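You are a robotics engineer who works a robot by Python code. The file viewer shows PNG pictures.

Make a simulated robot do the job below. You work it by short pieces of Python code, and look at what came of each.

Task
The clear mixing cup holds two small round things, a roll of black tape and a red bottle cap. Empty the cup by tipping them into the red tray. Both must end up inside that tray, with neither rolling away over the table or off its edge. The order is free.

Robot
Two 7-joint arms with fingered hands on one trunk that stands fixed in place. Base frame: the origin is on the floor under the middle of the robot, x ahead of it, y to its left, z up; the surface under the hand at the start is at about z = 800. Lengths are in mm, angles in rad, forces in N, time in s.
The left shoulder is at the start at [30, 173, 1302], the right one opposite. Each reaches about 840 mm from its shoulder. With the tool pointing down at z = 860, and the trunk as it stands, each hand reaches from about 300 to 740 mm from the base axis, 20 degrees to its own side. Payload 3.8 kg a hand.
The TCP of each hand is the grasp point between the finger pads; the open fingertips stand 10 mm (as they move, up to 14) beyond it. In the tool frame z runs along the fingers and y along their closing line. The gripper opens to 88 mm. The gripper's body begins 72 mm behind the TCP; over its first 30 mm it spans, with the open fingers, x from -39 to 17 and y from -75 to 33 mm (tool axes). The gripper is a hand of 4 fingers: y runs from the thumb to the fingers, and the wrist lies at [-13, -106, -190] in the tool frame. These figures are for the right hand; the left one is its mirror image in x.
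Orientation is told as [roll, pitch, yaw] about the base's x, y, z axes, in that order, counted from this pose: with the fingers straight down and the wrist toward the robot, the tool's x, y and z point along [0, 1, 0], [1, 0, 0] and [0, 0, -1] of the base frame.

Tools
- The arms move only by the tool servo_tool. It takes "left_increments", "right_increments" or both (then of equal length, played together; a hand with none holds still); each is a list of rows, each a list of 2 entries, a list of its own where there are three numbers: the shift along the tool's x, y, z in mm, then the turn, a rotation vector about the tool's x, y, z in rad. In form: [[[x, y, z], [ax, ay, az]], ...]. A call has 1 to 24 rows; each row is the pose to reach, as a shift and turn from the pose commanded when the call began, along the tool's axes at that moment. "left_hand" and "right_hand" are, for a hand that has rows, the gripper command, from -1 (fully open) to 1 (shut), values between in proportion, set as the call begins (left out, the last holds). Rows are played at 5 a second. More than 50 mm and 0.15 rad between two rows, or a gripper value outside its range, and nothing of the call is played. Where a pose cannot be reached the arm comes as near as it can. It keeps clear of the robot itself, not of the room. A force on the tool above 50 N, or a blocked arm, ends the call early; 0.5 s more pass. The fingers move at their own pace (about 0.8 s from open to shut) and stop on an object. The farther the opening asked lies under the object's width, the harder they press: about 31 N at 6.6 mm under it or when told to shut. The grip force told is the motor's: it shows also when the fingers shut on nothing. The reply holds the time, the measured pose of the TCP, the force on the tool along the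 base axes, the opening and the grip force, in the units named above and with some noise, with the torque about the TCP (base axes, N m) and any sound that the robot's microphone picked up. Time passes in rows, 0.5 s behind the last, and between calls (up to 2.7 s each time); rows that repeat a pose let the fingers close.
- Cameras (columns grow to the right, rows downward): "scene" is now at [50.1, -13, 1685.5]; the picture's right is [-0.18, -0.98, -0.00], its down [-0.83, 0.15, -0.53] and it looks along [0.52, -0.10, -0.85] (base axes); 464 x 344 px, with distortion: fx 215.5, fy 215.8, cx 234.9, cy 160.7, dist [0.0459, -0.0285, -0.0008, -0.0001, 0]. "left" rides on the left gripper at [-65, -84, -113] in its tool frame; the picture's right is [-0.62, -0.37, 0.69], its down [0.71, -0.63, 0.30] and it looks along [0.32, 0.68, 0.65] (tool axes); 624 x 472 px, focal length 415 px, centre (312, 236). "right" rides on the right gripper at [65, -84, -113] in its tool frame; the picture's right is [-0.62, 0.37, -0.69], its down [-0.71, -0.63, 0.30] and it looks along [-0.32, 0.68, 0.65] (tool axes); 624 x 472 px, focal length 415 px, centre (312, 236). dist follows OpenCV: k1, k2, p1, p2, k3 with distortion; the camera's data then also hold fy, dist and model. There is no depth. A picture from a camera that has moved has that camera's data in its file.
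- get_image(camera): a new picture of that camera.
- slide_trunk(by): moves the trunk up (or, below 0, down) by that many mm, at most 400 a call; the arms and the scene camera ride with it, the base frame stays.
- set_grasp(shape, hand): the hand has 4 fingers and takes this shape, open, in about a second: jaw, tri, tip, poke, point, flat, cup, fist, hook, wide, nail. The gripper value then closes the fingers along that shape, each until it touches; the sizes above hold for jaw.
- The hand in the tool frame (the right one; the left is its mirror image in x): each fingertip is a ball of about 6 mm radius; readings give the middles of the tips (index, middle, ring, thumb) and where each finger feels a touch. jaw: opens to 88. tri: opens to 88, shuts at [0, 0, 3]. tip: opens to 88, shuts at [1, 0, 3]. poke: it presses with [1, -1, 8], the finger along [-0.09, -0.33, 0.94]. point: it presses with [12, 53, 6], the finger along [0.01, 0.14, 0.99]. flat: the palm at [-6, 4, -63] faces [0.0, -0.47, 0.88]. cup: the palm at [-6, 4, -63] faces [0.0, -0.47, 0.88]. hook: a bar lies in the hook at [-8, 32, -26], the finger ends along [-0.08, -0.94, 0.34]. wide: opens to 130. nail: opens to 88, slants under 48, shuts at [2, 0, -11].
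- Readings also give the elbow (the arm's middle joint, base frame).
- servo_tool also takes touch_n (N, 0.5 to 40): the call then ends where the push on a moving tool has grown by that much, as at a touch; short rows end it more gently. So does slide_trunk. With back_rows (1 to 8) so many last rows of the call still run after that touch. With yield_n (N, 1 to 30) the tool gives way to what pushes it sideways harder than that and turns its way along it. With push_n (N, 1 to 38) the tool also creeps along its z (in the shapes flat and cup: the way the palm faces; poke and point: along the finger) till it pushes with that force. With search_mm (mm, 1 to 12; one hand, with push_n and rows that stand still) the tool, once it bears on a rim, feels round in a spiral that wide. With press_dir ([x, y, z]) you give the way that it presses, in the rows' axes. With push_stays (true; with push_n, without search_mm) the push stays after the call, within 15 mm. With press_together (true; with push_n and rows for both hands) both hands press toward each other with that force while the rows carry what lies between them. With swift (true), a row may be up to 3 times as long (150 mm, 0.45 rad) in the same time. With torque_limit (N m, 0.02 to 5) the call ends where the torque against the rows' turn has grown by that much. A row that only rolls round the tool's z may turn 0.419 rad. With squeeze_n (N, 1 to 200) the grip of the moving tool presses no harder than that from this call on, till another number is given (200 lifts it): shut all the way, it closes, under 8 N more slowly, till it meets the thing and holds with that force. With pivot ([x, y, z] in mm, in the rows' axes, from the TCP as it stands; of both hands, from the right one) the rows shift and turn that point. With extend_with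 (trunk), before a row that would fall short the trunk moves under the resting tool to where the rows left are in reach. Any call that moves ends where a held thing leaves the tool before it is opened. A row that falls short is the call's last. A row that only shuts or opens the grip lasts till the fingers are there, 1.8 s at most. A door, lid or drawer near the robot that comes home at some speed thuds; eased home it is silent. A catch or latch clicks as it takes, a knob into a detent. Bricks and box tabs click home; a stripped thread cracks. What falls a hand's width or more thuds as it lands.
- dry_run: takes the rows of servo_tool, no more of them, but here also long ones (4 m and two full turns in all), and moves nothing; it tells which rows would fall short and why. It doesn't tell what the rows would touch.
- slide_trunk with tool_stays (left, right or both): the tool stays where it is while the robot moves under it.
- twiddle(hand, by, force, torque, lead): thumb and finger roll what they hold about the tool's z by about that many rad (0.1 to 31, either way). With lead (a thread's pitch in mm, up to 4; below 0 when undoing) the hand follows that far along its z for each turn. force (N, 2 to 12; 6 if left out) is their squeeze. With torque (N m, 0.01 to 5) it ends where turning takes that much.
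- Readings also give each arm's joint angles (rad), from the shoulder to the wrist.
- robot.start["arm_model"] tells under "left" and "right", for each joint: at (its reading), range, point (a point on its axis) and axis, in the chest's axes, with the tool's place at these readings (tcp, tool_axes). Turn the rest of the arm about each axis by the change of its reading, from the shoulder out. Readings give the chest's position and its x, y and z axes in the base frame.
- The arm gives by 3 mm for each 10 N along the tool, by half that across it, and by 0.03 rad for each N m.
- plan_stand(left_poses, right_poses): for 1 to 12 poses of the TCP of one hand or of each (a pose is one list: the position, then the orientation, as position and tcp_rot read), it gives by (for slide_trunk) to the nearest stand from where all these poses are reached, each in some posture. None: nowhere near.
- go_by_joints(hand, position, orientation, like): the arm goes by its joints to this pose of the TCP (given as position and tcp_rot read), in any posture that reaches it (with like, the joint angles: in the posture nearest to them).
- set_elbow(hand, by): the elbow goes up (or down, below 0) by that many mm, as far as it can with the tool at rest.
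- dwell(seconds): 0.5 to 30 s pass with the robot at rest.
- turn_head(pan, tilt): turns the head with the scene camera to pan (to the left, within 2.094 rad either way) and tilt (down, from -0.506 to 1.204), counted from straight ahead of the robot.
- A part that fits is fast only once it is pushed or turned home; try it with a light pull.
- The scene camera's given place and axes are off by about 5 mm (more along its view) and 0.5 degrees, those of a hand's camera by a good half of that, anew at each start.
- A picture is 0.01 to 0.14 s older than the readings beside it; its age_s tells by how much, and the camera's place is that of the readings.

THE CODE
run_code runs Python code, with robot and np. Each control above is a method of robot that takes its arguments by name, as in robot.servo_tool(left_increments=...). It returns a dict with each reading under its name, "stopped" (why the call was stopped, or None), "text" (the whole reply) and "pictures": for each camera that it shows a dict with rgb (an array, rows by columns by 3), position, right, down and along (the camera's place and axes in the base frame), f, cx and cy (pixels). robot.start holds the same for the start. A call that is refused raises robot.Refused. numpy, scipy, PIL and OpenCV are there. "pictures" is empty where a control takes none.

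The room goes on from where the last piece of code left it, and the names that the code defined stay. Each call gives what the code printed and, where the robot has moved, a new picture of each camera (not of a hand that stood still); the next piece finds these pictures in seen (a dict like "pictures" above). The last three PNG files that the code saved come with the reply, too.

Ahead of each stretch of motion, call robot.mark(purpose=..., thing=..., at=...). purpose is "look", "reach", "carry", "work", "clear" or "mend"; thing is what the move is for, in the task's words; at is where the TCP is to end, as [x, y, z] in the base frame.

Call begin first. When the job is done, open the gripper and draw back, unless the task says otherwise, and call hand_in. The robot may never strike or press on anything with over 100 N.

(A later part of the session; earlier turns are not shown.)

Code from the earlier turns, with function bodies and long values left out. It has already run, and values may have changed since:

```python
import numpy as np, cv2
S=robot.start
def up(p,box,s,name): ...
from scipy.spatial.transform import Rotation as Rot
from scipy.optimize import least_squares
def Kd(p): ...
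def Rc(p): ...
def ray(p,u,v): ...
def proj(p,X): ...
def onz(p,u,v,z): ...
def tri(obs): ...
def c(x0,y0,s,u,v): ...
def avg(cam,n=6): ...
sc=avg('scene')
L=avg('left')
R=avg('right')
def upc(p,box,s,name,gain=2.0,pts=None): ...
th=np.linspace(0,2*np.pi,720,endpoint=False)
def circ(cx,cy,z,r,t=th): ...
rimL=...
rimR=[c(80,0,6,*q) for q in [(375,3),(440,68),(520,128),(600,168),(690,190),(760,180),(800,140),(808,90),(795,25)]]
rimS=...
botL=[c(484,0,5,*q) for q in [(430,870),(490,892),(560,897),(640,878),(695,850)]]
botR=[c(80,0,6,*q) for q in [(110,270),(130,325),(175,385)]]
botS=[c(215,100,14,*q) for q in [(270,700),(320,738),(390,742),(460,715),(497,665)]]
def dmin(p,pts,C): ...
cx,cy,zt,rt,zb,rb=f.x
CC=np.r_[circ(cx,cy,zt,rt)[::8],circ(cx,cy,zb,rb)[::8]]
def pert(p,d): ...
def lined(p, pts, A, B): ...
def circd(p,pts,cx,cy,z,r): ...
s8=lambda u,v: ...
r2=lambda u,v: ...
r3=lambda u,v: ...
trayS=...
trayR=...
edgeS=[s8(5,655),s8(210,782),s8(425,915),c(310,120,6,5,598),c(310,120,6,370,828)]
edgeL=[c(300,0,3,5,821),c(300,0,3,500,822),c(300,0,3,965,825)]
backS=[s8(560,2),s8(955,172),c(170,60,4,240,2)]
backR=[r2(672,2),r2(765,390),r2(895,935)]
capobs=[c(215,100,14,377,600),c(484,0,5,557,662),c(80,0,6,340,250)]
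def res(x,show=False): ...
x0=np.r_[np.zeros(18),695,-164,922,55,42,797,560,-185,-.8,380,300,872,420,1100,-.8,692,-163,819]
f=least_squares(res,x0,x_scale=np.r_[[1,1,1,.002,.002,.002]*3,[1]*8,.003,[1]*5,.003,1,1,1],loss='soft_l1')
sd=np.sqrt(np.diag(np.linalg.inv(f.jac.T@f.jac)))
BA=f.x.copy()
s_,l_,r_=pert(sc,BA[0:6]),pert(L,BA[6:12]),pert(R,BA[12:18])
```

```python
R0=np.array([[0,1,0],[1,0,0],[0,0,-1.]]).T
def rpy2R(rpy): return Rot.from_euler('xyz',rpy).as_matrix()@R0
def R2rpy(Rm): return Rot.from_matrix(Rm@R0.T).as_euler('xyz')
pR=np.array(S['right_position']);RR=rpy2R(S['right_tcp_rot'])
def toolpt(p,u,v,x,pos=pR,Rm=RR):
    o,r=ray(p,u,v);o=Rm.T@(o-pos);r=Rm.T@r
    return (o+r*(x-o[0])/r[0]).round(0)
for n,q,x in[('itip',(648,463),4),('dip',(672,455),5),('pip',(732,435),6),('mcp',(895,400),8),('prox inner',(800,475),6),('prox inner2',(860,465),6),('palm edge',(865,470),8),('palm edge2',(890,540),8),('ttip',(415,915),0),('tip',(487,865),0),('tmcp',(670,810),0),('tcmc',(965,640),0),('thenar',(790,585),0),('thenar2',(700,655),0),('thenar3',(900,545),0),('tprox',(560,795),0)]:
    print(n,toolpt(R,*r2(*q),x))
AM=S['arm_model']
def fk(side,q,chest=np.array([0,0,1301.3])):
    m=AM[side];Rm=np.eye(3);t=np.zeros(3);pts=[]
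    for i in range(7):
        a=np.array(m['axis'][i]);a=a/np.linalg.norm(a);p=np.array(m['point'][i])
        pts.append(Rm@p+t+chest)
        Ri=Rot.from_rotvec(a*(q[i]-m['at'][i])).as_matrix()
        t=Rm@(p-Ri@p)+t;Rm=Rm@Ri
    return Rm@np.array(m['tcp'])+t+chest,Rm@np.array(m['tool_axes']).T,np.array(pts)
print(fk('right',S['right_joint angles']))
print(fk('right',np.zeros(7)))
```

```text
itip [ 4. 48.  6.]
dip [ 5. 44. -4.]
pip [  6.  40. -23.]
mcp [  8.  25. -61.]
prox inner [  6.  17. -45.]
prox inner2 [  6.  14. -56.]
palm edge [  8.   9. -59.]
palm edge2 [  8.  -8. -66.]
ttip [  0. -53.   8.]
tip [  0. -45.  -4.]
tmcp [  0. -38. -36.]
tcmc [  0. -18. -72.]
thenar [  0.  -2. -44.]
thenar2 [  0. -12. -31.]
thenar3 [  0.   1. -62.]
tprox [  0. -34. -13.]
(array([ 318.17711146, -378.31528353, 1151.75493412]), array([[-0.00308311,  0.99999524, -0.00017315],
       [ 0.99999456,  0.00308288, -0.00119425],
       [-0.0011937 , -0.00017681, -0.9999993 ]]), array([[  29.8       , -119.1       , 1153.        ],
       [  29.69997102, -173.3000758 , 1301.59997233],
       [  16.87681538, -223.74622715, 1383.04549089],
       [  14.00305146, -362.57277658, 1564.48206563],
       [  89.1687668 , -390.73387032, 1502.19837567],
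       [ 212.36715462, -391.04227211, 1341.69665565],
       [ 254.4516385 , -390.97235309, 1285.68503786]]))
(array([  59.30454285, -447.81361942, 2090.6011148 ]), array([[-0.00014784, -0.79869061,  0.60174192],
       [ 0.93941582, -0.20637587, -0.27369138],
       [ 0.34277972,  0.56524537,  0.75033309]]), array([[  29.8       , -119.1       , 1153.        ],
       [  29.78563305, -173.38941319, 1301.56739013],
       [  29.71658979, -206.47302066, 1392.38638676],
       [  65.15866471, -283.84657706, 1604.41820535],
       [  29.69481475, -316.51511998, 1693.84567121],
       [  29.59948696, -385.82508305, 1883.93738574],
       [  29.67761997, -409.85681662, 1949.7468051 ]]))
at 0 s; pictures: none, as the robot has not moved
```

```python
e1=np.array([.7071,-.7071,0]);e2=np.array([.7071,.7071,0]);ez=np.array([0,0,1.])
CUP=np.array([693.,-163,0]);ZT=799.;ZRIM=921.;TO=np.array([568.,-177,0]);TL,TW,TZ=417.,317.,871.
def rcup(z): return 44.5+(56-44.5)*(z-ZT)/(ZRIM-ZT)
def boxd(X,lo,hi):
    d=np.maximum(np.maximum(lo-X,X-hi),0); ins=np.minimum(np.max(np.maximum(lo-X,X-hi),axis=-1),0)
    return np.linalg.norm(d,axis=-1)+ins
def envd(X):
    X=np.atleast_2d(X);T=np.c_[(X-TO)@e1,-(X-TO)@e2,X[:,2]]
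    w=14
    B={'table':([-75,-1500,700],[622,900,ZT+4]),'tl':([0,0,700],[TL,w,TZ]),'tr':([0,TW-w,700],[TL,TW,TZ]),'tf':([0,0,700],[w,TW,TZ]),'tb':([TL-w,0,700],[TL,TW,TZ]),
       'bin':([25,TW+12,700],[450,TW+650,905]),'wall':([622,-1500,0],[900,1500,3000])}
    D=np.array([boxd(T,np.array(a,float),np.array(b,float)) for a,b in B.values()])
    return D.min(0),[list(B)[i] for i in D.argmin(0)]
hax=np.array([0,.602,.7985]);WR=np.array([-13,-106,-190.])
def handsph(side,half=57):
    s=[]
    for x in(5,-9,-27):
        s+=[(x,half,-2,8),(x,half-3,-18,10),(x,(half+25)/2+6,-38,11),(x,25,-61,13)]
    s+=[(0,-half,-2,8),(0,-half+3,-18,12),(0,-half+12,-42,15),(0,-30,-65,20)]
    for k in(150,125,100):
        for x in(-21,0): s.append((x,*(WR+hax*k)[1:],19))
    s+=[(*(WR+hax*75),36),(*(WR+hax*45),38),(*WR,48)]
    s+=[(66,-88,-117,28),(40,-80,-130,15)]
    s=np.array(s,float)
    if side=='left': s[:,0]*=-1
    return s
def clear(side,pos,Rm,half=57):
    s=handsph(side,half);d,n=envd(pos+s[:,:3]@Rm.T);d=d-s[:,3];i=d.argmin();return round(d[i],0),n[i],i
def graspR(side,yaw,p,roll=0):
    yaw,p,roll=np.radians([yaw,p,roll])
    z=np.array([np.cos(yaw)*np.cos(p),np.sin(yaw)*np.cos(p),-np.sin(p)])
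    y=np.array([np.sin(yaw),-np.cos(yaw),0])*(1 if side=='right' else -1)
    Rm=np.c_[np.cross(y,z),y,z]
    return Rm@Rot.from_rotvec([0,0,roll]).as_matrix()
def ik(side,pos,Rm,q0,dz=0,w=3.):
    lo,hi=np.array(AM[side]['range']).T;ch=np.array([0,0,1301.3+dz]);q0=np.clip(q0,lo+.03,hi-.03)
    def r(q):
        p,Q,_=fk(side,q,ch)
        return np.r_[p-pos,300*Rot.from_matrix(Q@Rm.T).as_rotvec(),w*(q-q0)]
    f=least_squares(r,q0,bounds=(lo+.02,hi-.02),max_nfev=60)
    return f.x,np.linalg.norm(f.fun[:6])
qR0=np.array(S['right_joint angles']);qL0=np.array(S['left_joint angles'])
for zg in(860,875):
  for p in(10,15,20,25):
    row=[]
    for yaw in(-15,-5,5,15,25,35):
        Rm=graspR('right',yaw,p);pos=CUP+ez*zg
        wr=pos+Rm@WR
        row.append(f"{yaw}:{clear('right',pos,Rm,72)[:2]} {np.linalg.norm(wr-[30,-173,1302]):.0f}")
    print(zg,p,' | '.join(row).replace('np.float64',''))
```

```text
860 10 -15:((17.0), 'tl') 679 | -5:((18.0), 'tl') 655 | 5:((20.0), 'tl') 636 | 15:((6.0), 'tl') 622 | 25:((-13.0), 'tl') 615 | 35:((-32.0), 'tf') 615
860 15 -15:((16.0), 'tl') 671 | -5:((17.0), 'tl') 647 | 5:((19.0), 'tl') 627 | 15:((7.0), 'tl') 613 | 25:((-11.0), 'tl') 605 | 35:((-25.0), 'tf') 605
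860 20 -15:((15.0), 'tl') 664 | -5:((17.0), 'tl') 639 | 5:((18.0), 'tl') 619 | 15:((11.0), 'tl') 605 | 25:((-7.0), 'tl') 597 | 35:((-14.0), 'tf') 597
860 25 -15:((15.0), 'tl') 659 | -5:((16.0), 'tl') 634 | 5:((17.0), 'tl') 614 | 15:((15.0), 'tl') 599 | 25:((1.0), 'tl') 591 | 35:((-4.0), 'tl') 590
875 10 -15:((17.0), 'tl') 670 | -5:((18.0), 'tl') 646 | 5:((20.0), 'tl') 626 | 15:((9.0), 'tl') 612 | 25:((-10.0), 'tl') 605 | 35:((-22.0), 'tf') 605
875 15 -15:((16.0), 'tl') 662 | -5:((17.0), 'tl') 637 | 5:((19.0), 'tl') 617 | 15:((13.0), 'tl') 603 | 25:((-4.0), 'tl') 595 | 35:((-11.0), 'tf') 595
875 20 -15:((15.0), 'tl') 655 | -5:((17.0), 'tl') 630 | 5:((18.0), 'tl') 610 | 15:((15.0), 'tl') 596 | 25:((5.0), 'tl') 588 | 35:((0.0), 'tf') 587
875 25 -15:((15.0), 'tl') 650 | -5:((16.0), 'tl') 625 | 5:((17.0), 'tl') 605 | 15:((16.0), 'tl') 590 | 25:((14.0), 'tl') 582 | 35:((8.0), 'tl') 581
at 0 s; pictures: none, as the robot has not moved
```

```python
DZ=-110
def slerp(Ra,Rb,s): return Rot.from_rotvec(Rot.from_matrix(Rb@Ra.T).as_rotvec()*s).as_matrix()@Ra
Rg=graspR('right',5,17);zg=868;pg=CUP+ez*zg
q=qR0.copy();pS=pR+ez*DZ
for s in np.linspace(0,1,11)[1:]:
    q,e=ik('right',pS+(pg-pS)*s,slerp(RR,Rg,s),q,DZ)
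qg=q;print('grasp',q.round(2),e,fk('right',q,np.array([0,0,1301.3+DZ]))[2][[3,5]].round())
def cupR(phi,theta,gam):
    # cup attitude: spin gam about own axis, then tip theta toward yaw phi
    phi,theta,gam=np.radians([phi,theta,gam])
    a=np.array([-np.sin(phi),np.cos(phi),0])
    return Rot.from_rotvec(a*theta).as_matrix()@Rot.from_rotvec(ez*gam).as_matrix()
def pourpose(lip,phi,theta,gam,Rg=None,pg=None):
    Rg=globals()['Rg'] if Rg is None else Rg; pg=globals()['pg'] if pg is None else pg
    C=cupR(phi,theta,gam);T=cupR(phi,theta,0)
    b=np.array([np.cos(np.radians(phi)),np.sin(np.radians(phi)),0])
    mouth=lip-T@b*56
    return mouth+C@(pg-(CUP+ez*ZRIM)),C@Rg,mouth,C
def cuppts(mouth,C):
    return np.vstack([mouth+circ(0,0,z-ZRIM,rcup(z),th[::30])@C.T for z in np.linspace(ZT,ZRIM,6)])
def armclear(q,dz):
    pts=fk('right',q,np.array([0,0,1301.3+dz]))[2]
    X=np.array([pts[3]+(pts[5]-pts[3])*s for s in np.linspace(0,1,7)])
    return (envd(X)[0]-55).min()
def T2B(a,b,z): return TO+e1*a-e2*b+ez*z
for phi in(20,45,70,95):
  for dl in(55,70,85):
    gam=phi-(90-dl)-5
    lip=T2B(200,140,835)
    q=qg.copy();mc=999
    for s in np.linspace(0,1,8)[1:]:
        pos,Rm,mo,C=pourpose(lip+ez*(1-s)*140,phi,125*s,gam*s)
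        q,e=ik('right',pos,Rm,q,DZ)
    print(phi,dl,'gam',gam,q.round(2),round(e,1),clear('right',pos,Rm),round(armclear(q,DZ)),round(envd(cuppts(mo,C))[0].min()),'wrist',(pos+Rm@WR).round(),'elbow',fk('right',q,np.array([0,0,1301.3+DZ]))[2][3].round())
```

```text
grasp [ 0.55  1.87  0.97  1.17 -0.18 -1.38  0.19] 0.03591317493980241 [[ 302. -260. 1039.]
 [ 499.  -74.  912.]]
20 55 gam -20 [ 0.25  1.8   0.5   0.24  0.76 -1.57 -1.96] 5.9 (np.float64(-23.0), 'tl', np.int64(25)) 38 32 wrist [ 616. -210.  961.] elbow [ 331. -194. 1074.]
20 70 gam -5 [ 0.25  1.73  0.53  0.23  0.97 -1.59 -2.09] 23.8 (np.float64(3.0), 'tl', np.int64(25)) 82 32 wrist [ 652. -229. 1000.] elbow [ 339. -201. 1096.]
20 85 gam 10 [ 0.26  1.66  0.54  0.23  1.19 -1.64 -2.2 ] 46.6 (np.float64(26.0), 'tl', np.int64(25)) 119 32 wrist [ 686. -260. 1030.] elbow [ 342. -214. 1115.]
45 55 gam 5 [ 0.45  1.4   0.34  1.2   0.59 -1.56 -1.59] 0.0 (np.float64(15.0), 'tl', np.int64(25)) 35 32 wrist [ 528. -227.  961.] elbow [ 326. -303. 1169.]
45 70 gam 20 [ 0.4   1.39  0.37  1.03  0.88 -1.47 -1.81] 0.1 (np.float64(12.0), 'tl', np.int64(25)) 75 32 wrist [ 568. -229. 1000.] elbow [ 333. -287. 1176.]
45 85 gam 35 [ 0.33  1.48  0.38  0.67  1.17 -1.43 -2.14] 0.2 (np.float64(26.0), 'tl', np.int64(25)) 104 32 wrist [ 613. -243. 1030.] elbow [ 341. -257. 1156.]
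70 55 gam 30 [ 0.56  1.23  0.22  1.54  0.19 -1.37 -1.39] 0.0 (np.float64(10.0), 'tf', np.int64(25)) 35 32 wrist [ 455. -280.  961.] elbow [ 301. -350. 1208.]
70 70 gam 45 [ 0.42  1.18  0.15  1.46  0.6  -1.2  -1.55] 0.0 (np.float64(22.0), 'tf', np.int64(25)) 73 32 wrist [ 493. -265. 1000.] elbow [ 316. -319. 1236.]
70 85 gam 60 [ 0.27  1.19  0.01  1.27  1.07 -1.03 -1.84] 0.1 (np.float64(45.0), 'tf', np.int64(25)) 106 32 wrist [ 539. -259. 1030.] elbow [ 331. -280. 1245.]
95 55 gam 55 [ 0.72  1.14  0.18  1.6  -0.38 -1.14 -1.19] 0.0 (np.float64(14.0), 'tf', np.int64(25)) 35 32 wrist [ 411. -358.  961.] elbow [ 266. -394. 1220.]
95 70 gam 70 [ 0.47  1.07 -0.01  1.62  0.04 -0.99 -1.27] 0.0 (np.float64(19.0), 'tf', np.int64(25)) 73 32 wrist [ 439. -329. 1000.] elbow [ 296. -344. 1262.]
95 85 gam 85 [ 0.08  1.11 -0.43  1.54  0.5  -0.7  -1.25] 0.1 (np.float64(36.0), 'tf', np.int64(25)) 104 32 wrist [ 478. -304. 1030.] elbow [ 331. -250. 1285.]
at 0 s; pictures: none, as the robot has not moved
```

```python
def pose(pos,Rm): return [float(v) for v in np.r_[pos,R2rpy(Rm)]]
Rg=graspR('right',3,15);pg=CUP+ez*868
lip=T2B(200,140,835)
poses=[pose(pg,Rg),pose(pg+ez*90,Rg)]
for s in(.4,.7,1.05):
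    pos,Rm,mo,C=pourpose(lip+ez*max(1-s,0)*140,70,125*s,55*s);poses.append(pose(pos,Rm))
print(np.round(poses,2))
print(robot.plan_stand(right_poses=poses)['text'])
def rows_from(p0,Rm0,path):
    return [[[float(v) for v in Rm0.T@(p-p0)],[float(v) for v in Rot.from_matrix(Rm0.T@Q).as_rotvec()]] for p,Q in path]
path=[(pR+(pg+ez*90-pR)*s,slerp(RR,Rg,s)) for s in np.linspace(0,1,8)[1:]]+[(np.array(p[:3]),rpy2R(p[3:])) for p in poses]
print(robot.dry_run(right_increments=rows_from(pR,RR,path))['text'])
path2=[(p+ez*110,Q) for p,Q in path]
print(robot.dry_run(right_increments=rows_from(pR,RR,path2))['text'])
```

```text
[[ 693.   -163.    868.      1.31    0.     -1.52]
 [ 693.   -163.    958.      1.31    0.     -1.52]
 [ 584.23 -489.39  927.83    0.61   -0.57   -0.92]
 [ 591.48 -469.47  930.63   -0.21   -0.5    -0.37]
 [ 609.43 -420.16  912.05   -0.99   -0.12   -0.24]]
by: -300.0
right hand would fall short: row 8 (row 8: joint 2 at its end (1 is at the shoulder); short by 9.0 mm and 0.0 rad; another posture of the arm reaches the last pose; with extend_with the robot looks for a place from which the rows are in reach)
right fingertips at the last pose, as now bent (base frame): [[658.0, -430.0, 913.0], [655.0, -438.0, 924.0], [653.0, -443.0, 938.0], [561.0, -408.0, 906.0]]
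right hand would fall short: row 4, 5, 6, 7, 8, 9, 10, 11 (row 4: joint 5 at its end (1 is at the shoulder); short by 6.0 mm and 0.017 rad; another posture of the arm reaches the last pose; with extend_with the robot looks for a place from which the rows are in reach)
right fingertips at the last pose, as now bent (base frame): [[658.0, -430.0, 1023.0], [655.0, -438.0, 1034.0], [653.0, -443.0, 1048.0], [561.0, -408.0, 1016.0]]
at 0 s; pictures: scene
```

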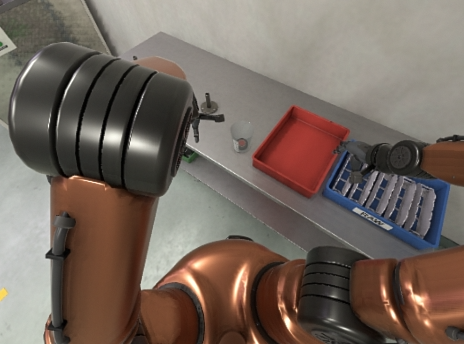

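```python
def tdir(yaw): return np.array([np.cos(np.radians(yaw)),np.sin(np.radians(yaw)),0])
ppre=pg-tdir(3)*130+ez*105
for DZ in(-80,-110,-140,-170):
    ch=np.array([0,0,1301.3+DZ])
    qp,e=ik('right',ppre,Rg,np.array([.75,1.5,.9,1.7,-.2,-1.4,.2]),DZ)
    qg,e2_=ik('right',pg,Rg,qp,DZ)
    path=[fk('right',qR0+(qp-qR0)*s,ch)[:2] for s in np.linspace(0,1,13)[1:]]
    if DZ==-110:
        for p,Q in path: print(p.round(),R2rpy(Q).round(2),clear('right',p,Q,72))
    path+=[(ppre+(pg-ppre)*s,Rg) for s in(.5,1)]+[(np.array(p[:3]),rpy2R(p[3:])) for p in poses[1:]]
    print(DZ,qp.round(2),qg.round(2),round(e,1),round(e2_,1))
    print(robot.dry_run(right_increments=rows_from(pR+ez*DZ,RR,path))['text'])
```

```text
-80 [ 0.76  1.67  0.87  1.92 -0.16 -1.88  0.19] [ 0.48  1.92  0.89  1.01 -0.17 -1.36  0.33] 0.0 0.1
every row is in reach
right fingertips at the last pose, as now bent (base frame): [[658.0, -430.0, 993.0], [655.0, -438.0, 1004.0], [653.0, -443.0, 1018.0], [561.0, -408.0, 986.0]]
[ 375. -371. 1069.] [ 0.11 -0.24 -0.07] (np.float64(160.0), 'bin', np.int64(12))
[ 422. -365. 1098.] [ 0.27 -0.43 -0.2 ] (np.float64(173.0), 'bin', np.int64(12))
[ 462. -361. 1124.] [ 0.48 -0.57 -0.37] (np.float64(200.0), 'bin', np.int64(12))
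[ 494. -359. 1143.] [ 0.73 -0.63 -0.59] (np.float64(223.0), 'tf', np.int64(12))
[ 522. -356. 1152.] [ 0.98 -0.62 -0.82] (np.float64(227.0), 'bin', np.int64(24))
[ 545. -350. 1150.] [ 1.17 -0.55 -1.01] (np.float64(210.0), 'bin', np.int64(24))
[ 565. -339. 1136.] [ 1.31 -0.44 -1.15] (np.float64(200.0), 'bin', np.int64(24))
[ 580. -320. 1113.] [ 1.38 -0.32 -1.26] (np.float64(194.0), 'tf', np.int64(24))
[ 589. -293. 1082.] [ 1.41 -0.2  -1.34] (np.float64(172.0), 'tf', np.int64(22))
[ 590. -258. 1046.] [ 1.4  -0.1  -1.41] (np.float64(146.0), 'tf', np.int64(16))
[ 582. -216. 1009.] [ 1.36 -0.03 -1.47] (np.float64(112.0), 'tf', np.int64(11))
[ 563. -170.  973.] [ 1.31  0.   -1.52] (np.float64(72.0), 'tf', np.int64(9))
-110 [ 0.76  1.61  0.92  1.98 -0.11 -1.91  0.16] [ 0.5   1.86  0.91  1.13 -0.14 -1.42  0.28] 0.0 0.1
every row is in reach
right fingertips at the last pose, as now bent (base frame): [[658.0, -430.0, 1023.0], [655.0, -438.0, 1034.0], [653.0, -443.0, 1048.0], [561.0, -408.0, 1016.0]]
-140 [ 0.75  1.56  0.97  2.04 -0.05 -1.94  0.13] [ 0.52  1.79  0.93  1.23 -0.1  -1.46  0.23] 0.0 0.1
every row is in reach
right fingertips at the last pose, as now bent (base frame): [[658.0, -430.0, 1053.0], [655.0, -438.0, 1064.0], [653.0, -443.0, 1078.0], [561.0, -408.0, 1046.0]]
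-170 [ 0.74  1.51  1.03  2.08  0.01 -1.96  0.1 ] [ 0.53  1.73  0.96  1.32 -0.07 -1.5   0.19] 0.0 0.1
every row is in reach
right fingertips at the last pose, as now bent (base frame): [[658.0, -430.0, 1083.0], [655.0, -438.0, 1094.0], [653.0, -443.0, 1108.0], [561.0, -408.0, 1076.0]]
at 0 s; pictures: scene
```

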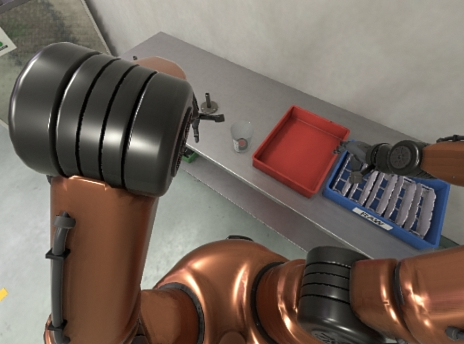

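```python
robot.mark(purpose="reach",thing="clear mixing cup",at=[688,-163,868])
r=robot.set_grasp(shape="wide",hand="right")
r=robot.slide_trunk(by=-90)
print(r['text'])
```

```text
time: 2.6
left_position: [514.1, 26.2, 1088.5]
left_tcp_rot: [0.0, 0.0, 0.0]
left_ft_force: [0.2, -0.1, 0.3]
left_moment: [-0.04, -0.03, 0.02]
left_opening: 87.5
left_grasp_force: 0.1
left_shape: jaw
left_fingertips: [[-4.1, 48.5, 1.9], [8.5, 50.0, 3.0], [23.2, 50.1, -0.1], [0.3, -50.1, 1.9]]
left_joint angles: [-1.054, 0.834, -0.904, 1.951, 0.562, 0.115, -0.155]
left_elbow: [180.0, 47.9, 1472.6]
right_position: [319.4, -379.3, 1061.9]
right_tcp_rot: [0.001, 0.0, 0.0]
right_ft_force: [-0.9, -0.4, -0.7]
right_moment: [-0.02, 0.0, -0.02]
right_opening: 129.6
right_grasp_force: 0.0
right_shape: wide
right_fingertips: [[4.5, 70.8, -11.7], [-10.1, 71.0, -11.2], [-22.7, 70.3, -13.3], [0.1, -71.5, -13.2]]
right_joint angles: [2.138, 0.244, 1.435, 2.416, -0.583, 0.003, -0.33]
right_elbow: [15.4, -363.8, 1476.8]
trunk travel left (down, up): [-219.0, 371.0]
chest position: [0.6, 0.8, 1212.7]
chest axes: [[1.0, 0.0, -0.0002], [0.0, 1.0, 0.0001], [0.0002, -0.0001, 1.0]]
head pan, tilt: [-0.182, 1.009]
at 3 s; pictures: scene, right, left
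```

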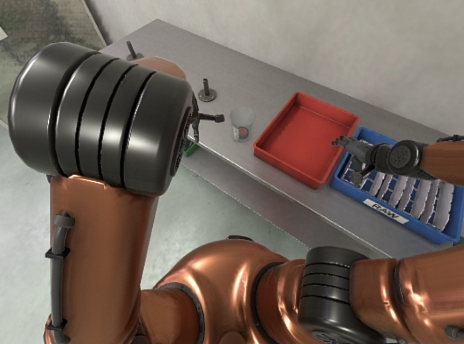

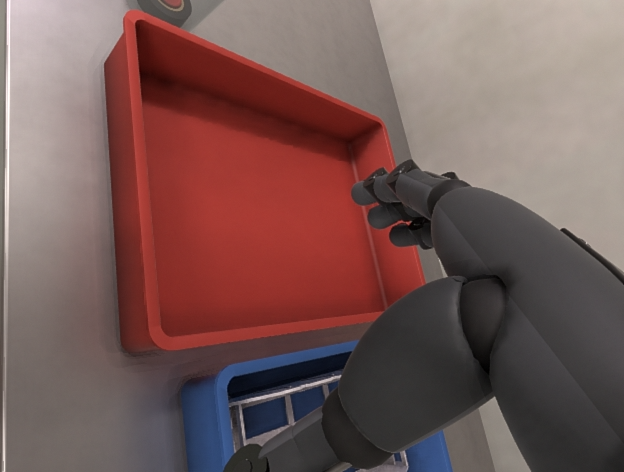

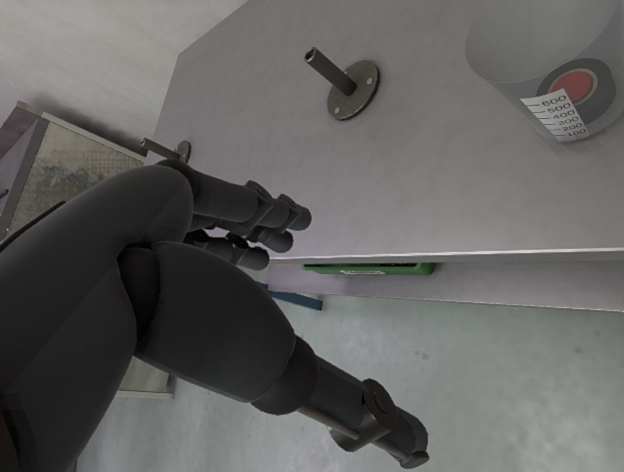

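```python
sc2=avg('scene');L2=avg('left');R2=avg('right')
cur=r
def cupm(cx=693,cy=-163,zt=920,rt=56,zb=798,rb=45): return np.r_[circ(cx,cy,zt,rt)[::8],circ(cx,cy,zb,rb)[::8]]
upc(L2,(444,0,624,170),6,'a.png',3,proj(pert(L2,BA[6:12]),cupm()))
upc(R2,(200,130,624,472),3,'b.png',2.5)
upc(sc2,(320,120,440,210),9,'c.png',1.5)
```

```text
at 3 s; pictures: a.png, b.png, c.png
```

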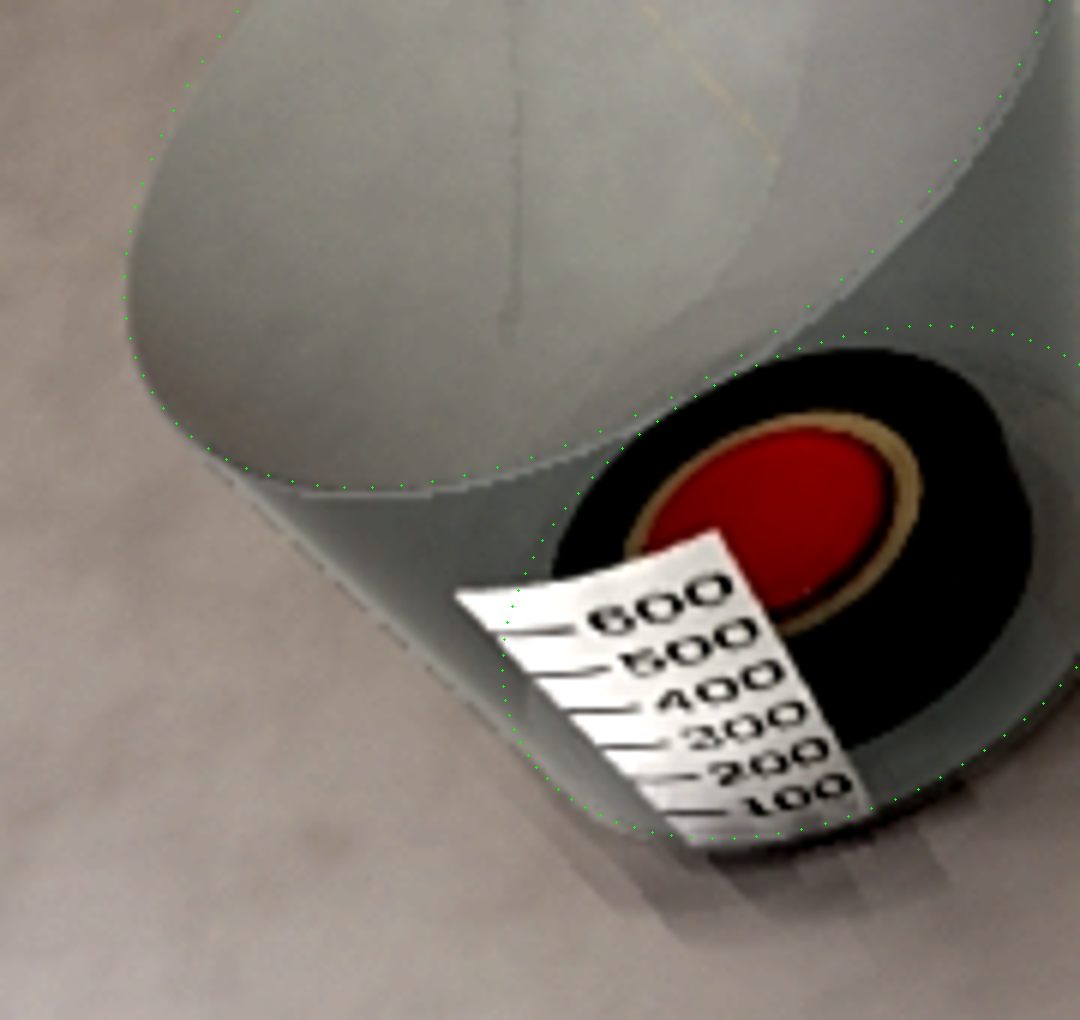

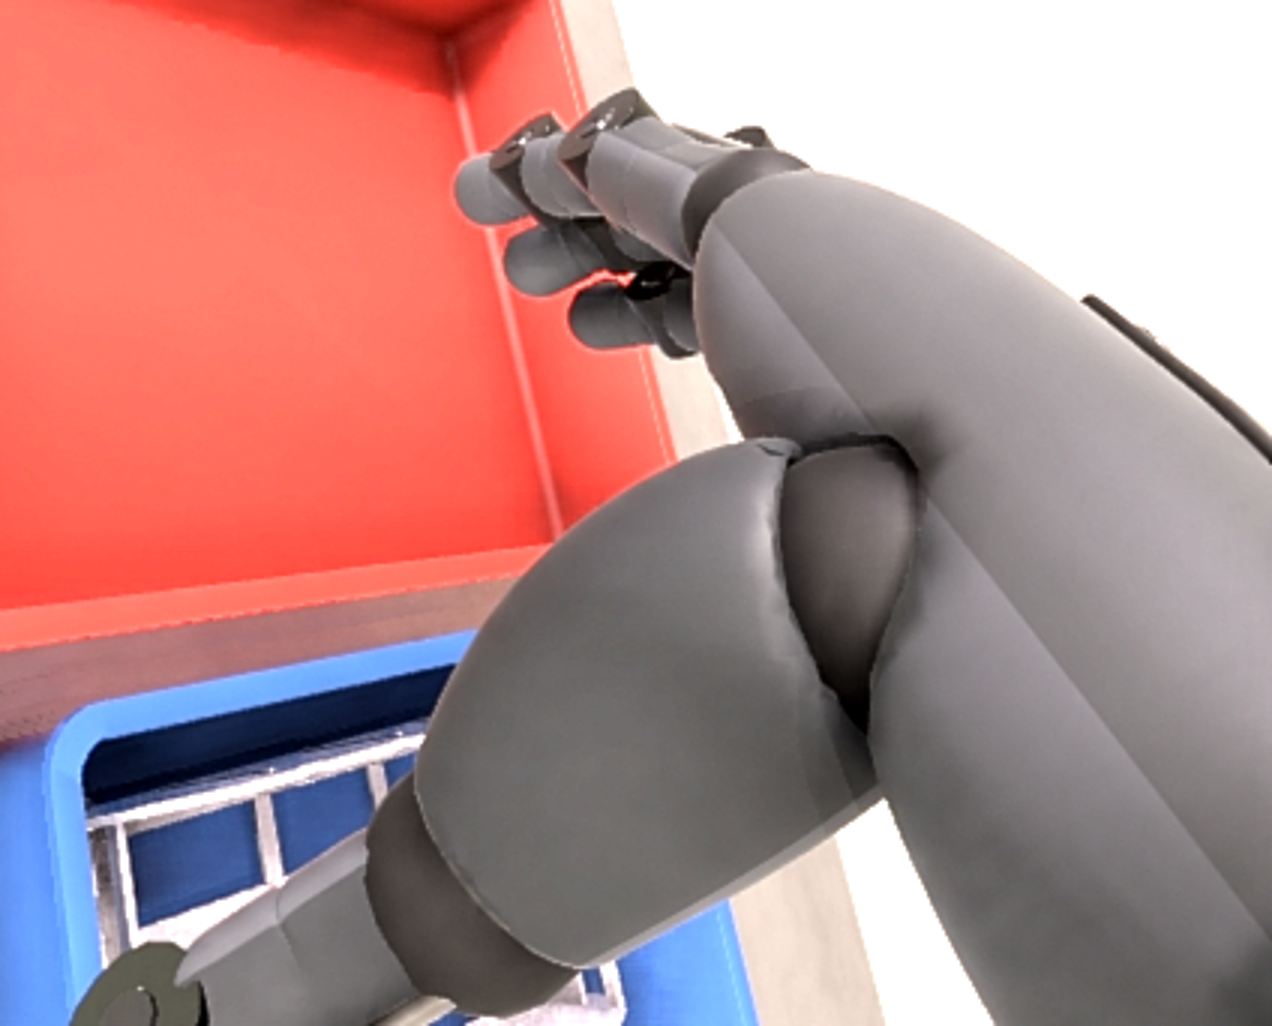

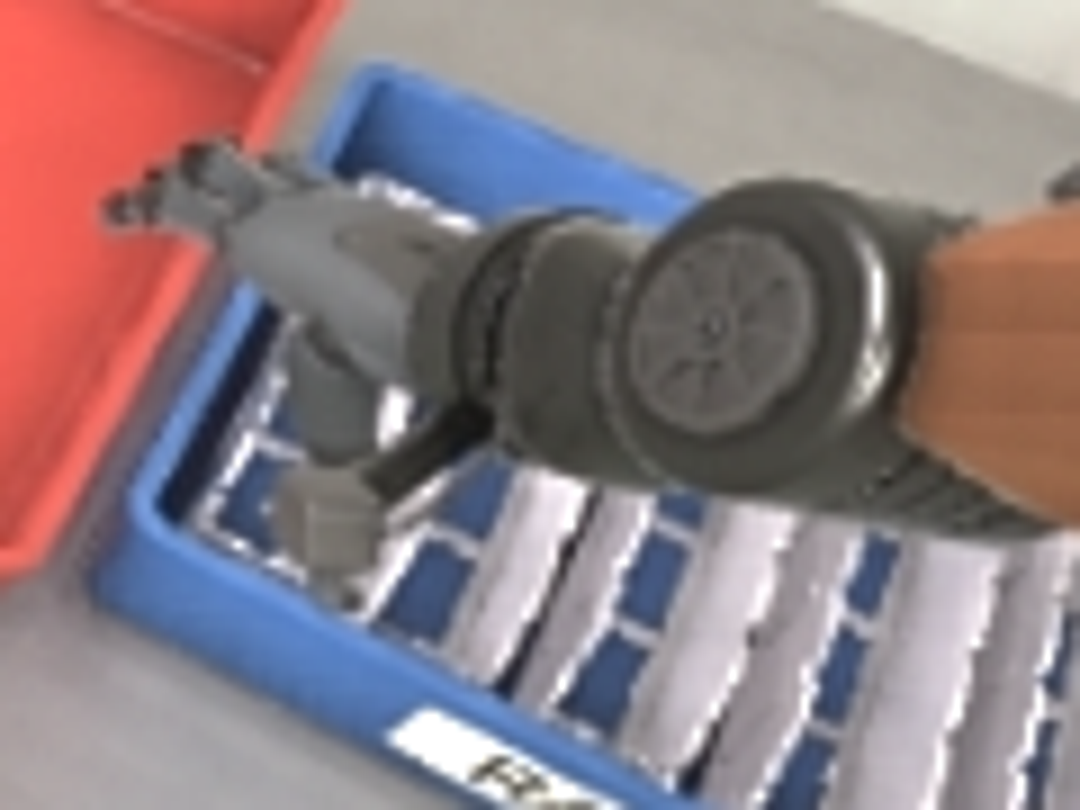

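```python
pR2=np.array(cur['right_position']);RR2=rpy2R(cur['right_tcp_rot'])
b3=lambda u,v:c(200,130,3,u,v)
for n,q,xs in[('itip',(490,188),(4.5,)),('dip',(545,178),(4.5,6)),('pip',(615,165),(4.5,6,7.5)),('pip pin',(600,122),(12,14)),('dip pin',(520,140),(11,13)),('mcp',(750,215),(6,8,10)),('tmcp',(470,885),(-2,0,2)),('tip',(150,1040),(0,)),('tcmc',(860,590),(-4,0,4))]:
    print(n,[toolpt(R2,*b3(*q),x,pR2,RR2) for x in xs])
# side check with the scene camera
s9=lambda u,v:c(320,120,9,u,v)
s2_=pert(sc2,BA[0:6])
for n,a,b in[('itip',(490,188),(120,208)),('pip',(615,165),(165,200)),('mcp',(750,215),(240,232))]:
    X,e=tri([(R2,*b3(*a)),(s2_,*s9(*b))]);print(n,(RR2.T@(X-pR2)).round(),e)
T=np.array(cur['right_fingertips']+[[8,25,-61],[0,-18,-72],[0,-45,-42],[65,-84,-113],[-13,-106,-190]])
upc(sc2,(320,120,440,210),9,'c.png',1.5,proj(s2_,pR2+T@RR2.T))
upc(R2,(200,130,624,472),3,'b.png',1.5,proj(R2,pR2+T[:7]@RR2.T))
```

```text
itip [array([  4.,  62., -13.])]
dip [array([  4.,  56., -24.]), array([  6.,  53., -27.])]
pip [array([  4.,  50., -37.]), array([  6.,  47., -39.]), array([  8.,  44., -41.])]
pip pin [array([ 12.,  47., -41.]), array([ 14.,  42., -44.])]
dip pin [array([ 11.,  57., -25.]), array([ 13.,  52., -28.])]
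mcp [array([  6.,  22., -62.]), array([  8.,  18., -64.]), array([ 10.,  15., -65.])]
tmcp [array([ -2., -44., -45.]), array([  0., -45., -47.]), array([  2., -46., -49.])]
tip [array([  0., -58., -18.])]
tcmc [array([ -4., -20., -72.]), array([  0., -24., -74.]), array([  4., -27., -76.])]
itip [-2. 75. -4.] [1.0, 1.0]
pip [  2.  57. -34.] [0.3, 0.3]
mcp [  5.  24. -61.] [0.0, 0.0]
at 3 s; pictures: c.png, b.png
```

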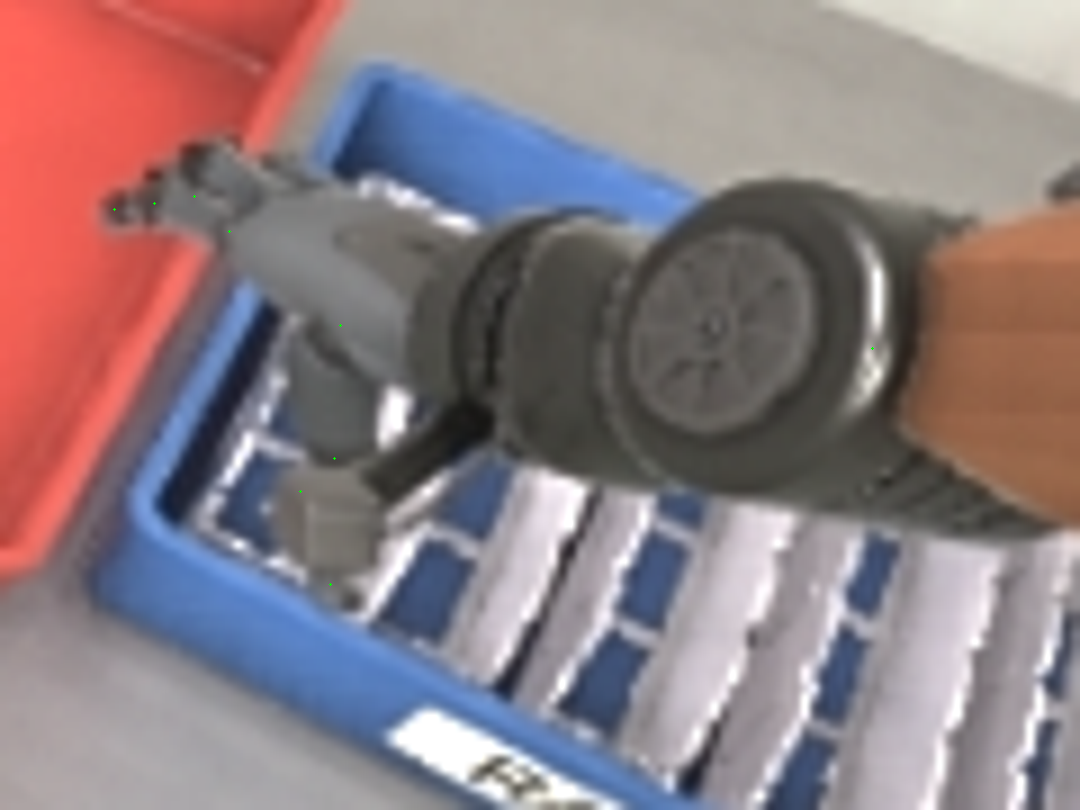

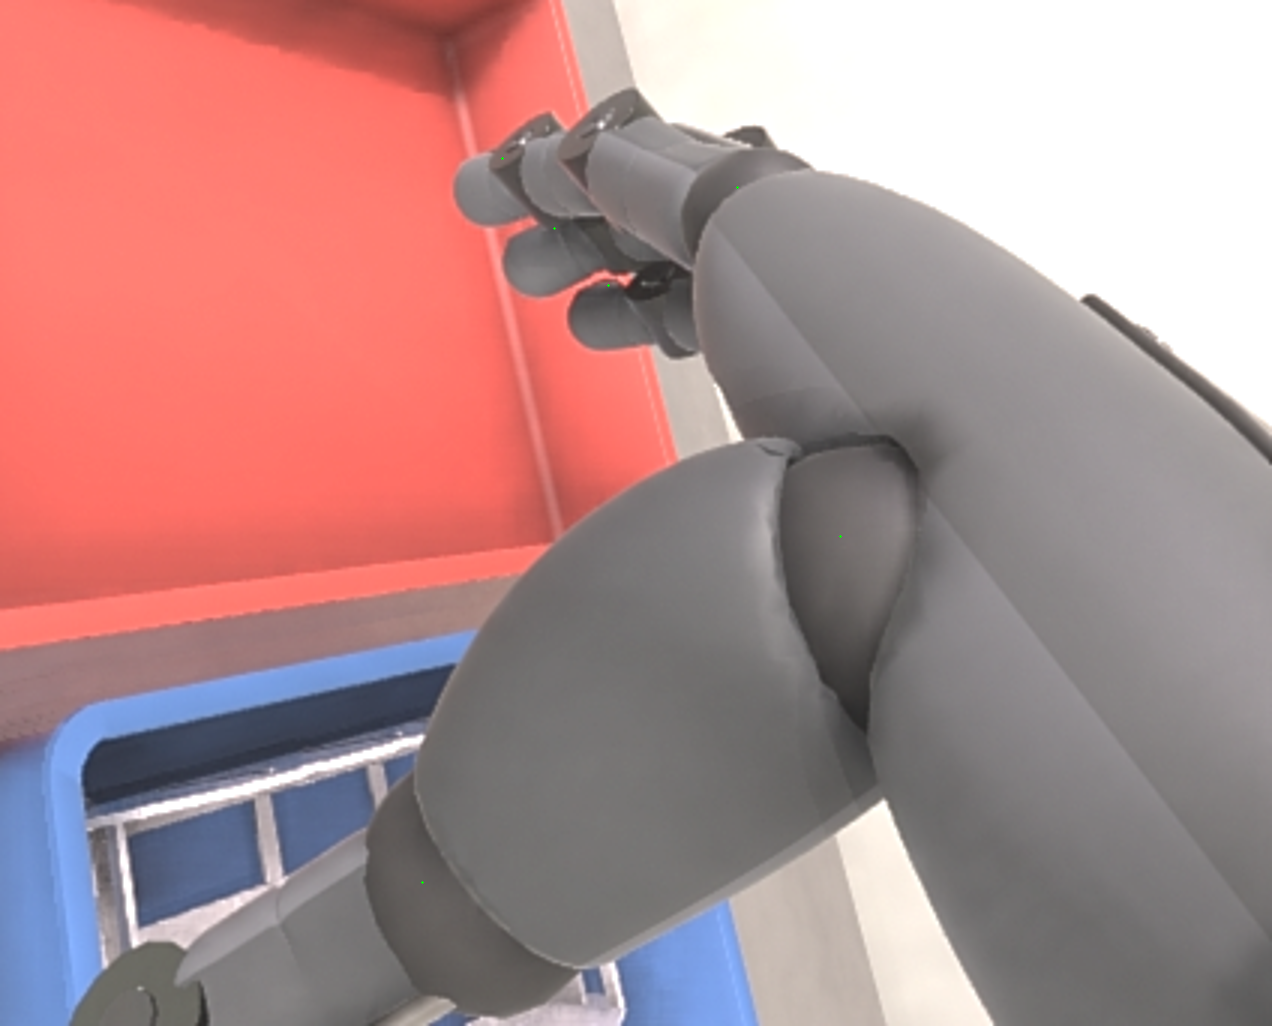

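```python
DZ=-89;ch=np.array([0,0,1301.3+DZ])
from scipy.spatial.transform import Slerp
def resample(fn,n=None,vmax=45,wmax=.14,ease=.2,N=200):
    ss=np.linspace(0,1,N);PP=[fn(s) for s in ss]
    d=[max(np.linalg.norm(PP[i+1][0]-PP[i][0])/vmax,Rot.from_matrix(PP[i+1][1]@PP[i][1].T).magnitude()/wmax) for i in range(N-1)]
    cum=np.r_[0,np.cumsum(d)]
    if n is None: n=int(np.ceil(cum[-1]/(1-ease)))
    t=np.linspace(0,1,1001);v=np.minimum(1,np.minimum(t,1-t)/ease+.0);u=np.cumsum(v);u/=u[-1]
    return [fn(np.interp(np.interp(k/n,t,u)*cum[-1],cum,ss)) for k in range(1,n+1)]
def bez(P,s):
    P=[np.array(p,float) for p in P]
    while len(P)>1: P=[a+(b-a)*s for a,b in zip(P[:-1],P[1:])]
    return P[0]
Rg=graspR('right',3,15);pg=CUP+ez*868-tdir(3)*8
Rpre=graspR('right',6,22);ppre=pg-tdir(3)*100+ez*88
q0=np.array(cur['right_joint angles'])
qp,e=ik('right',ppre,Rpre,np.array([.75,1.5,.9,1.7,-.2,-1.4,.2]),DZ);print(qp.round(2),e)
Q0=fk('right',q0,ch)[1]
def reach(s):
    Q=fk('right',q0+(qp-q0)*s,ch)[1]
    Q=slerp(np.eye(3),RR2@Q0.T,1-s)@Q
    return bez([pR2,pR2+[170,30,20],ppre+[-45,-75,75],ppre],s),Q
path=resample(reach,ease=.15)
q=q0
for p,Q in path:
    q,e=ik('right',p,Q,q,DZ)
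    print(p.round(),R2rpy(Q).round(2),clear('right',p,Q,72)[:2],q.round(2),round(e,1))
def cupclear(pos,Rm,half=72):
    s=handsph('right',half);X=pos+s[:,:3]@Rm.T
    rr=np.hypot(X[:,0]-CUP[0],X[:,1]-CUP[1])-rcup(np.minimum(X[:,2],ZRIM));dz=np.maximum(X[:,2]-ZRIM,0)
    d=np.where(dz>0,np.hypot(np.maximum(rr,0),dz),rr)-s[:,3];return round(d.min()),d.argmin()
def appr(s): return bez([ppre,pg-tdir(3)*45+ez*55,pg-tdir(3)*14+ez*24,pg],s),slerp(Rpre,Rg,s)
for s in np.linspace(0,1,9): print(appr(s)[0].round(),clear('right',*appr(s),72),cupclear(*appr(s)))
print(len(path),robot.dry_run(right_increments=rows_from(pR2,RR2,path+[appr(.5),appr(1)]))['text'])
```

```text
[ 0.74  1.62  0.9   1.88 -0.02 -1.76  0.12] 0.021205223673582962
[ 324. -379. 1062.] [ 0.01 -0.02 -0.01] (np.float64(159.0), 'bin') [ 2.12  0.26  1.42  2.41 -0.58 -0.01 -0.33] 0.0
[ 336. -376. 1064.] [ 0.04 -0.09 -0.03] (np.float64(167.0), 'bin') [ 2.07  0.29  1.37  2.42 -0.57 -0.08 -0.33] 0.0
[ 355. -372. 1065.] [ 0.09 -0.2  -0.07] (np.float64(166.0), 'bin') [ 2.    0.36  1.3   2.42 -0.55 -0.2  -0.34] 0.0
[ 375. -366. 1066.] [ 0.17 -0.31 -0.13] (np.float64(156.0), 'bin') [ 1.92  0.45  1.23  2.43 -0.52 -0.32 -0.36] 0.0
[ 395. -359. 1066.] [ 0.26 -0.41 -0.21] (np.float64(151.0), 'bin') [ 1.85  0.55  1.18  2.43 -0.51 -0.44 -0.38] 0.0
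[ 413. -351. 1065.] [ 0.38 -0.49 -0.3 ] (np.float64(152.0), 'bin') [ 1.79  0.67  1.14  2.43 -0.5  -0.56 -0.4 ] 0.0
[ 431. -342. 1064.] [ 0.51 -0.55 -0.42] (np.float64(153.0), 'tf') [ 1.73  0.79  1.1   2.42 -0.5  -0.68 -0.41] 0.0
[ 449. -331. 1061.] [ 0.65 -0.58 -0.55] (np.float64(148.0), 'tf') [ 1.67  0.93  1.07  2.41 -0.51 -0.79 -0.41] 0.0
[ 465. -320. 1057.] [ 0.8  -0.59 -0.69] (np.float64(143.0), 'tf') [ 1.62  1.06  1.05  2.38 -0.53 -0.9  -0.41] 0.0
[ 481. -307. 1052.] [ 0.95 -0.57 -0.83] (np.float64(139.0), 'tf') [ 1.56  1.19  1.04  2.36 -0.54 -1.   -0.4 ] 0.0
[ 497. -293. 1046.] [ 1.08 -0.51 -0.96] (np.float64(135.0), 'tf') [ 1.5   1.32  1.03  2.32 -0.56 -1.1  -0.38] 0.0
[ 512. -277. 1038.] [ 1.18 -0.44 -1.07] (np.float64(132.0), 'tf') [ 1.43  1.45  1.03  2.28 -0.56 -1.2  -0.36] 0.0
[ 527. -260. 1027.] [ 1.26 -0.34 -1.17] (np.float64(129.0), 'tf') [ 1.36  1.58  1.04  2.23 -0.55 -1.3  -0.34] 0.0
[ 542. -239. 1014.] [ 1.3  -0.23 -1.26] (np.float64(121.0), 'tf') [ 1.27  1.7   1.06  2.17 -0.53 -1.41 -0.33] 0.0
[ 557. -216.  997.] [ 1.3  -0.12 -1.34] (np.float64(107.0), 'tf') [ 1.17  1.81  1.11  2.09 -0.49 -1.51 -0.32] 0.0
[ 572. -190.  976.] [ 1.25 -0.03 -1.41] (np.float64(84.0), 'tf') [ 1.06  1.92  1.16  1.99 -0.43 -1.6  -0.32] 0.0
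[ 582. -174.  961.] [ 1.2  -0.   -1.45] (np.float64(64.0), 'tl') [ 0.98  1.97  1.19  1.91 -0.4  -1.65 -0.32] 0.0
[ 585. -169.  956.] [ 1.19  0.   -1.47] (np.float64(57.0), 'tl') [ 0.95  1.99  1.2   1.88 -0.39 -1.67 -0.32] 0.0
[ 585. -169.  956.] (np.float64(57.0), 'tl', np.int64(8)) (72, np.int64(4))
[ 605. -168.  944.] (np.float64(41.0), 'tl', np.int64(8)) (53, np.int64(4))
[ 622. -167.  932.] (np.float64(28.0), 'tl', np.int64(8)) (38, np.int64(0))
[ 637. -166.  920.] (np.float64(16.0), 'tl', np.int64(8)) (26, np.int64(0))
[ 650. -165.  909.] (np.float64(8.0), 'tl', np.int64(9)) (20, np.int64(0))
[ 662. -165.  898.] (np.float64(3.0), 'tl', np.int64(9)) (16, np.int64(0))
[ 671. -164.  887.] (np.float64(2.0), 'tl', np.int64(10)) (13, np.int64(2))
[ 679. -164.  877.] (np.float64(8.0), 'tl', np.int64(10)) (9, np.int64(3))
[ 685. -163.  868.] (np.float64(12.0), 'tl', np.int64(10)) (4, np.int64(3))
18 every row is in reach
right fingertips at the last pose, as now bent (base frame): [[677.0, -235.0, 875.0], [674.0, -235.0, 862.0], [668.0, -235.0, 849.0], [667.0, -93.0, 871.0]]
at 3 s; pictures: scene
```

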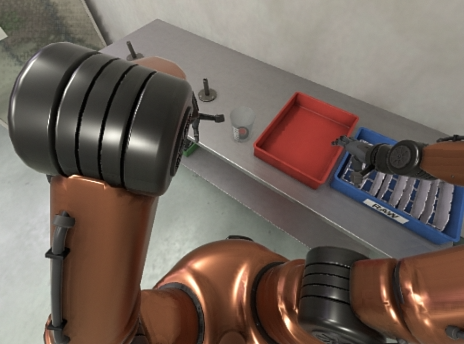

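```python
pg=CUP+ez*876-tdir(3)*8
ppre=pg-tdir(3)*92+ez*82
def appr(s): return bez([ppre,pg-tdir(3)*48+ez*56,pg-tdir(3)*8+ez*36,pg],s),slerp(Rpre,Rg,s)
for s in np.linspace(0,1,9): print(appr(s)[0].round(),clear('right',*appr(s),72),cupclear(*appr(s)))
qp,e=ik('right',ppre,Rpre,np.array([.75,1.5,.9,1.7,-.2,-1.4,.2]),DZ)
path=resample(reach,ease=.15)
d=robot.dry_run(right_increments=rows_from(pR2,RR2,path+[appr(.5),appr(1)]))['text'];print(d)
assert d.startswith('every row')
cur=robot.servo_tool(right_increments=rows_from(pR2,RR2,path))
cmd=path[-1]
print(cur['text']);print(cmd[0],R2rpy(cmd[1]))
```

```text
[ 593. -168.  958.] (np.float64(57.0), 'tl', np.int64(8)) (67, np.int64(4))
[ 609. -167.  948.] (np.float64(45.0), 'tl', np.int64(8)) (51, np.int64(4))
[ 625. -167.  939.] (np.float64(36.0), 'tl', np.int64(8)) (38, np.int64(4))
[ 639. -166.  930.] (np.float64(27.0), 'tl', np.int64(8)) (27, np.int64(4))
[ 653. -165.  921.] (np.float64(20.0), 'tl', np.int64(9)) (18, np.int64(0))
[ 664. -165.  911.] (np.float64(13.0), 'tl', np.int64(9)) (14, np.int64(0))
[ 673. -164.  900.] (np.float64(10.0), 'tl', np.int64(10)) (10, np.int64(2))
[ 681. -164.  889.] (np.float64(9.0), 'tl', np.int64(10)) (6, np.int64(3))
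[ 685. -163.  876.] (np.float64(12.0), 'tl', np.int64(10)) (4, np.int64(3))
every row is in reach
right fingertips at the last pose, as now bent (base frame): [[677.0, -235.0, 883.0], [674.0, -235.0, 870.0], [668.0, -235.0, 857.0], [667.0, -93.0, 879.0]]
time: 6.7
left_position: [514.4, 26.4, 1088.4]
left_tcp_rot: [0.0, 0.0, 0.0]
left_ft_force: [-0.5, -0.2, 0.0]
left_moment: [0.01, 0.0, 0.02]
left_opening: 87.5
left_grasp_force: 0.0
left_shape: jaw
left_fingertips: [[-4.1, 48.5, 1.9], [8.5, 50.0, 3.0], [23.2, 50.1, -0.1], [0.3, -50.1, 1.9]]
left_joint angles: [-1.056, 0.834, -0.908, 1.951, 0.562, 0.119, -0.155]
left_elbow: [180.1, 47.0, 1472.2]
right_position: [592.4, -167.9, 957.8]
right_tcp_rot: [1.185, 0.0, -1.465]
right_ft_force: [-0.6, -0.9, -0.4]
right_moment: [0.01, -0.01, -0.01]
right_opening: 129.7
right_grasp_force: 0.1
right_shape: wide
right_fingertips: [[4.5, 70.8, -11.7], [-10.1, 71.0, -11.2], [-22.7, 70.3, -13.3], [0.1, -71.5, -13.2]]
right_joint angles: [0.871, 1.836, 1.107, 1.859, -0.246, -1.712, -0.164]
right_elbow: [251.0, -339.9, 1046.0]
right joints allow a turn about the tool's z of: [3.84, -4.887]
trunk travel left (down, up): [-219.0, 371.0]
chest position: [0.8, -1.0, 1210.7]
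chest axes: [[1.0, 0.0, -0.0003], [0.0, 1.0, 0.0001], [0.0003, -0.0001, 1.0]]
head pan, tilt: [-0.182, 1.009]
[ 593.13704652 -168.23359562  958.        ] [ 1.18684861  0.00000793 -1.46603906]
at 7 s; pictures: scene, right
```

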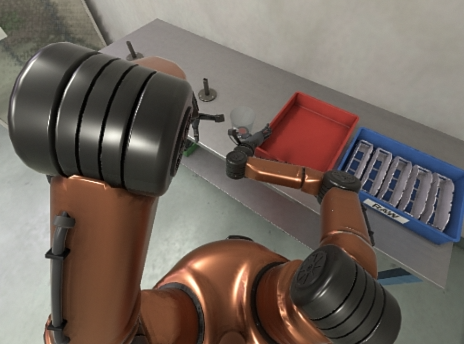

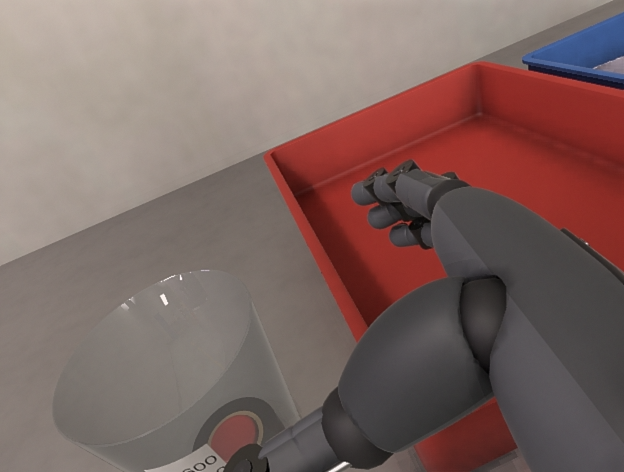

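```python
R3=avg('right');L3=avg('left');sc3=avg('scene')
def traypts(o=TO,z=TZ,le=TL,wi=TW):
    t=np.linspace(0,1,60)[:,None]
    return np.vstack([o+ez*z+e1*le*t,o+ez*z-e2*wi*t,o+ez*z+e1*le-e2*wi*t,o+ez*z-e2*wi+e1*le*t])
upc(R3,(40,250,330,472),4,'a.png',3,proj(R3,cupm()))
upc(R3,(240,40,624,360),3,'b.png',1.5,proj(R3,traypts(z=869)))
upc(sc3,(200,90,310,200),9,'c.png',1.5)
```

```text
at 7 s; pictures: a.png, b.png, c.png
```

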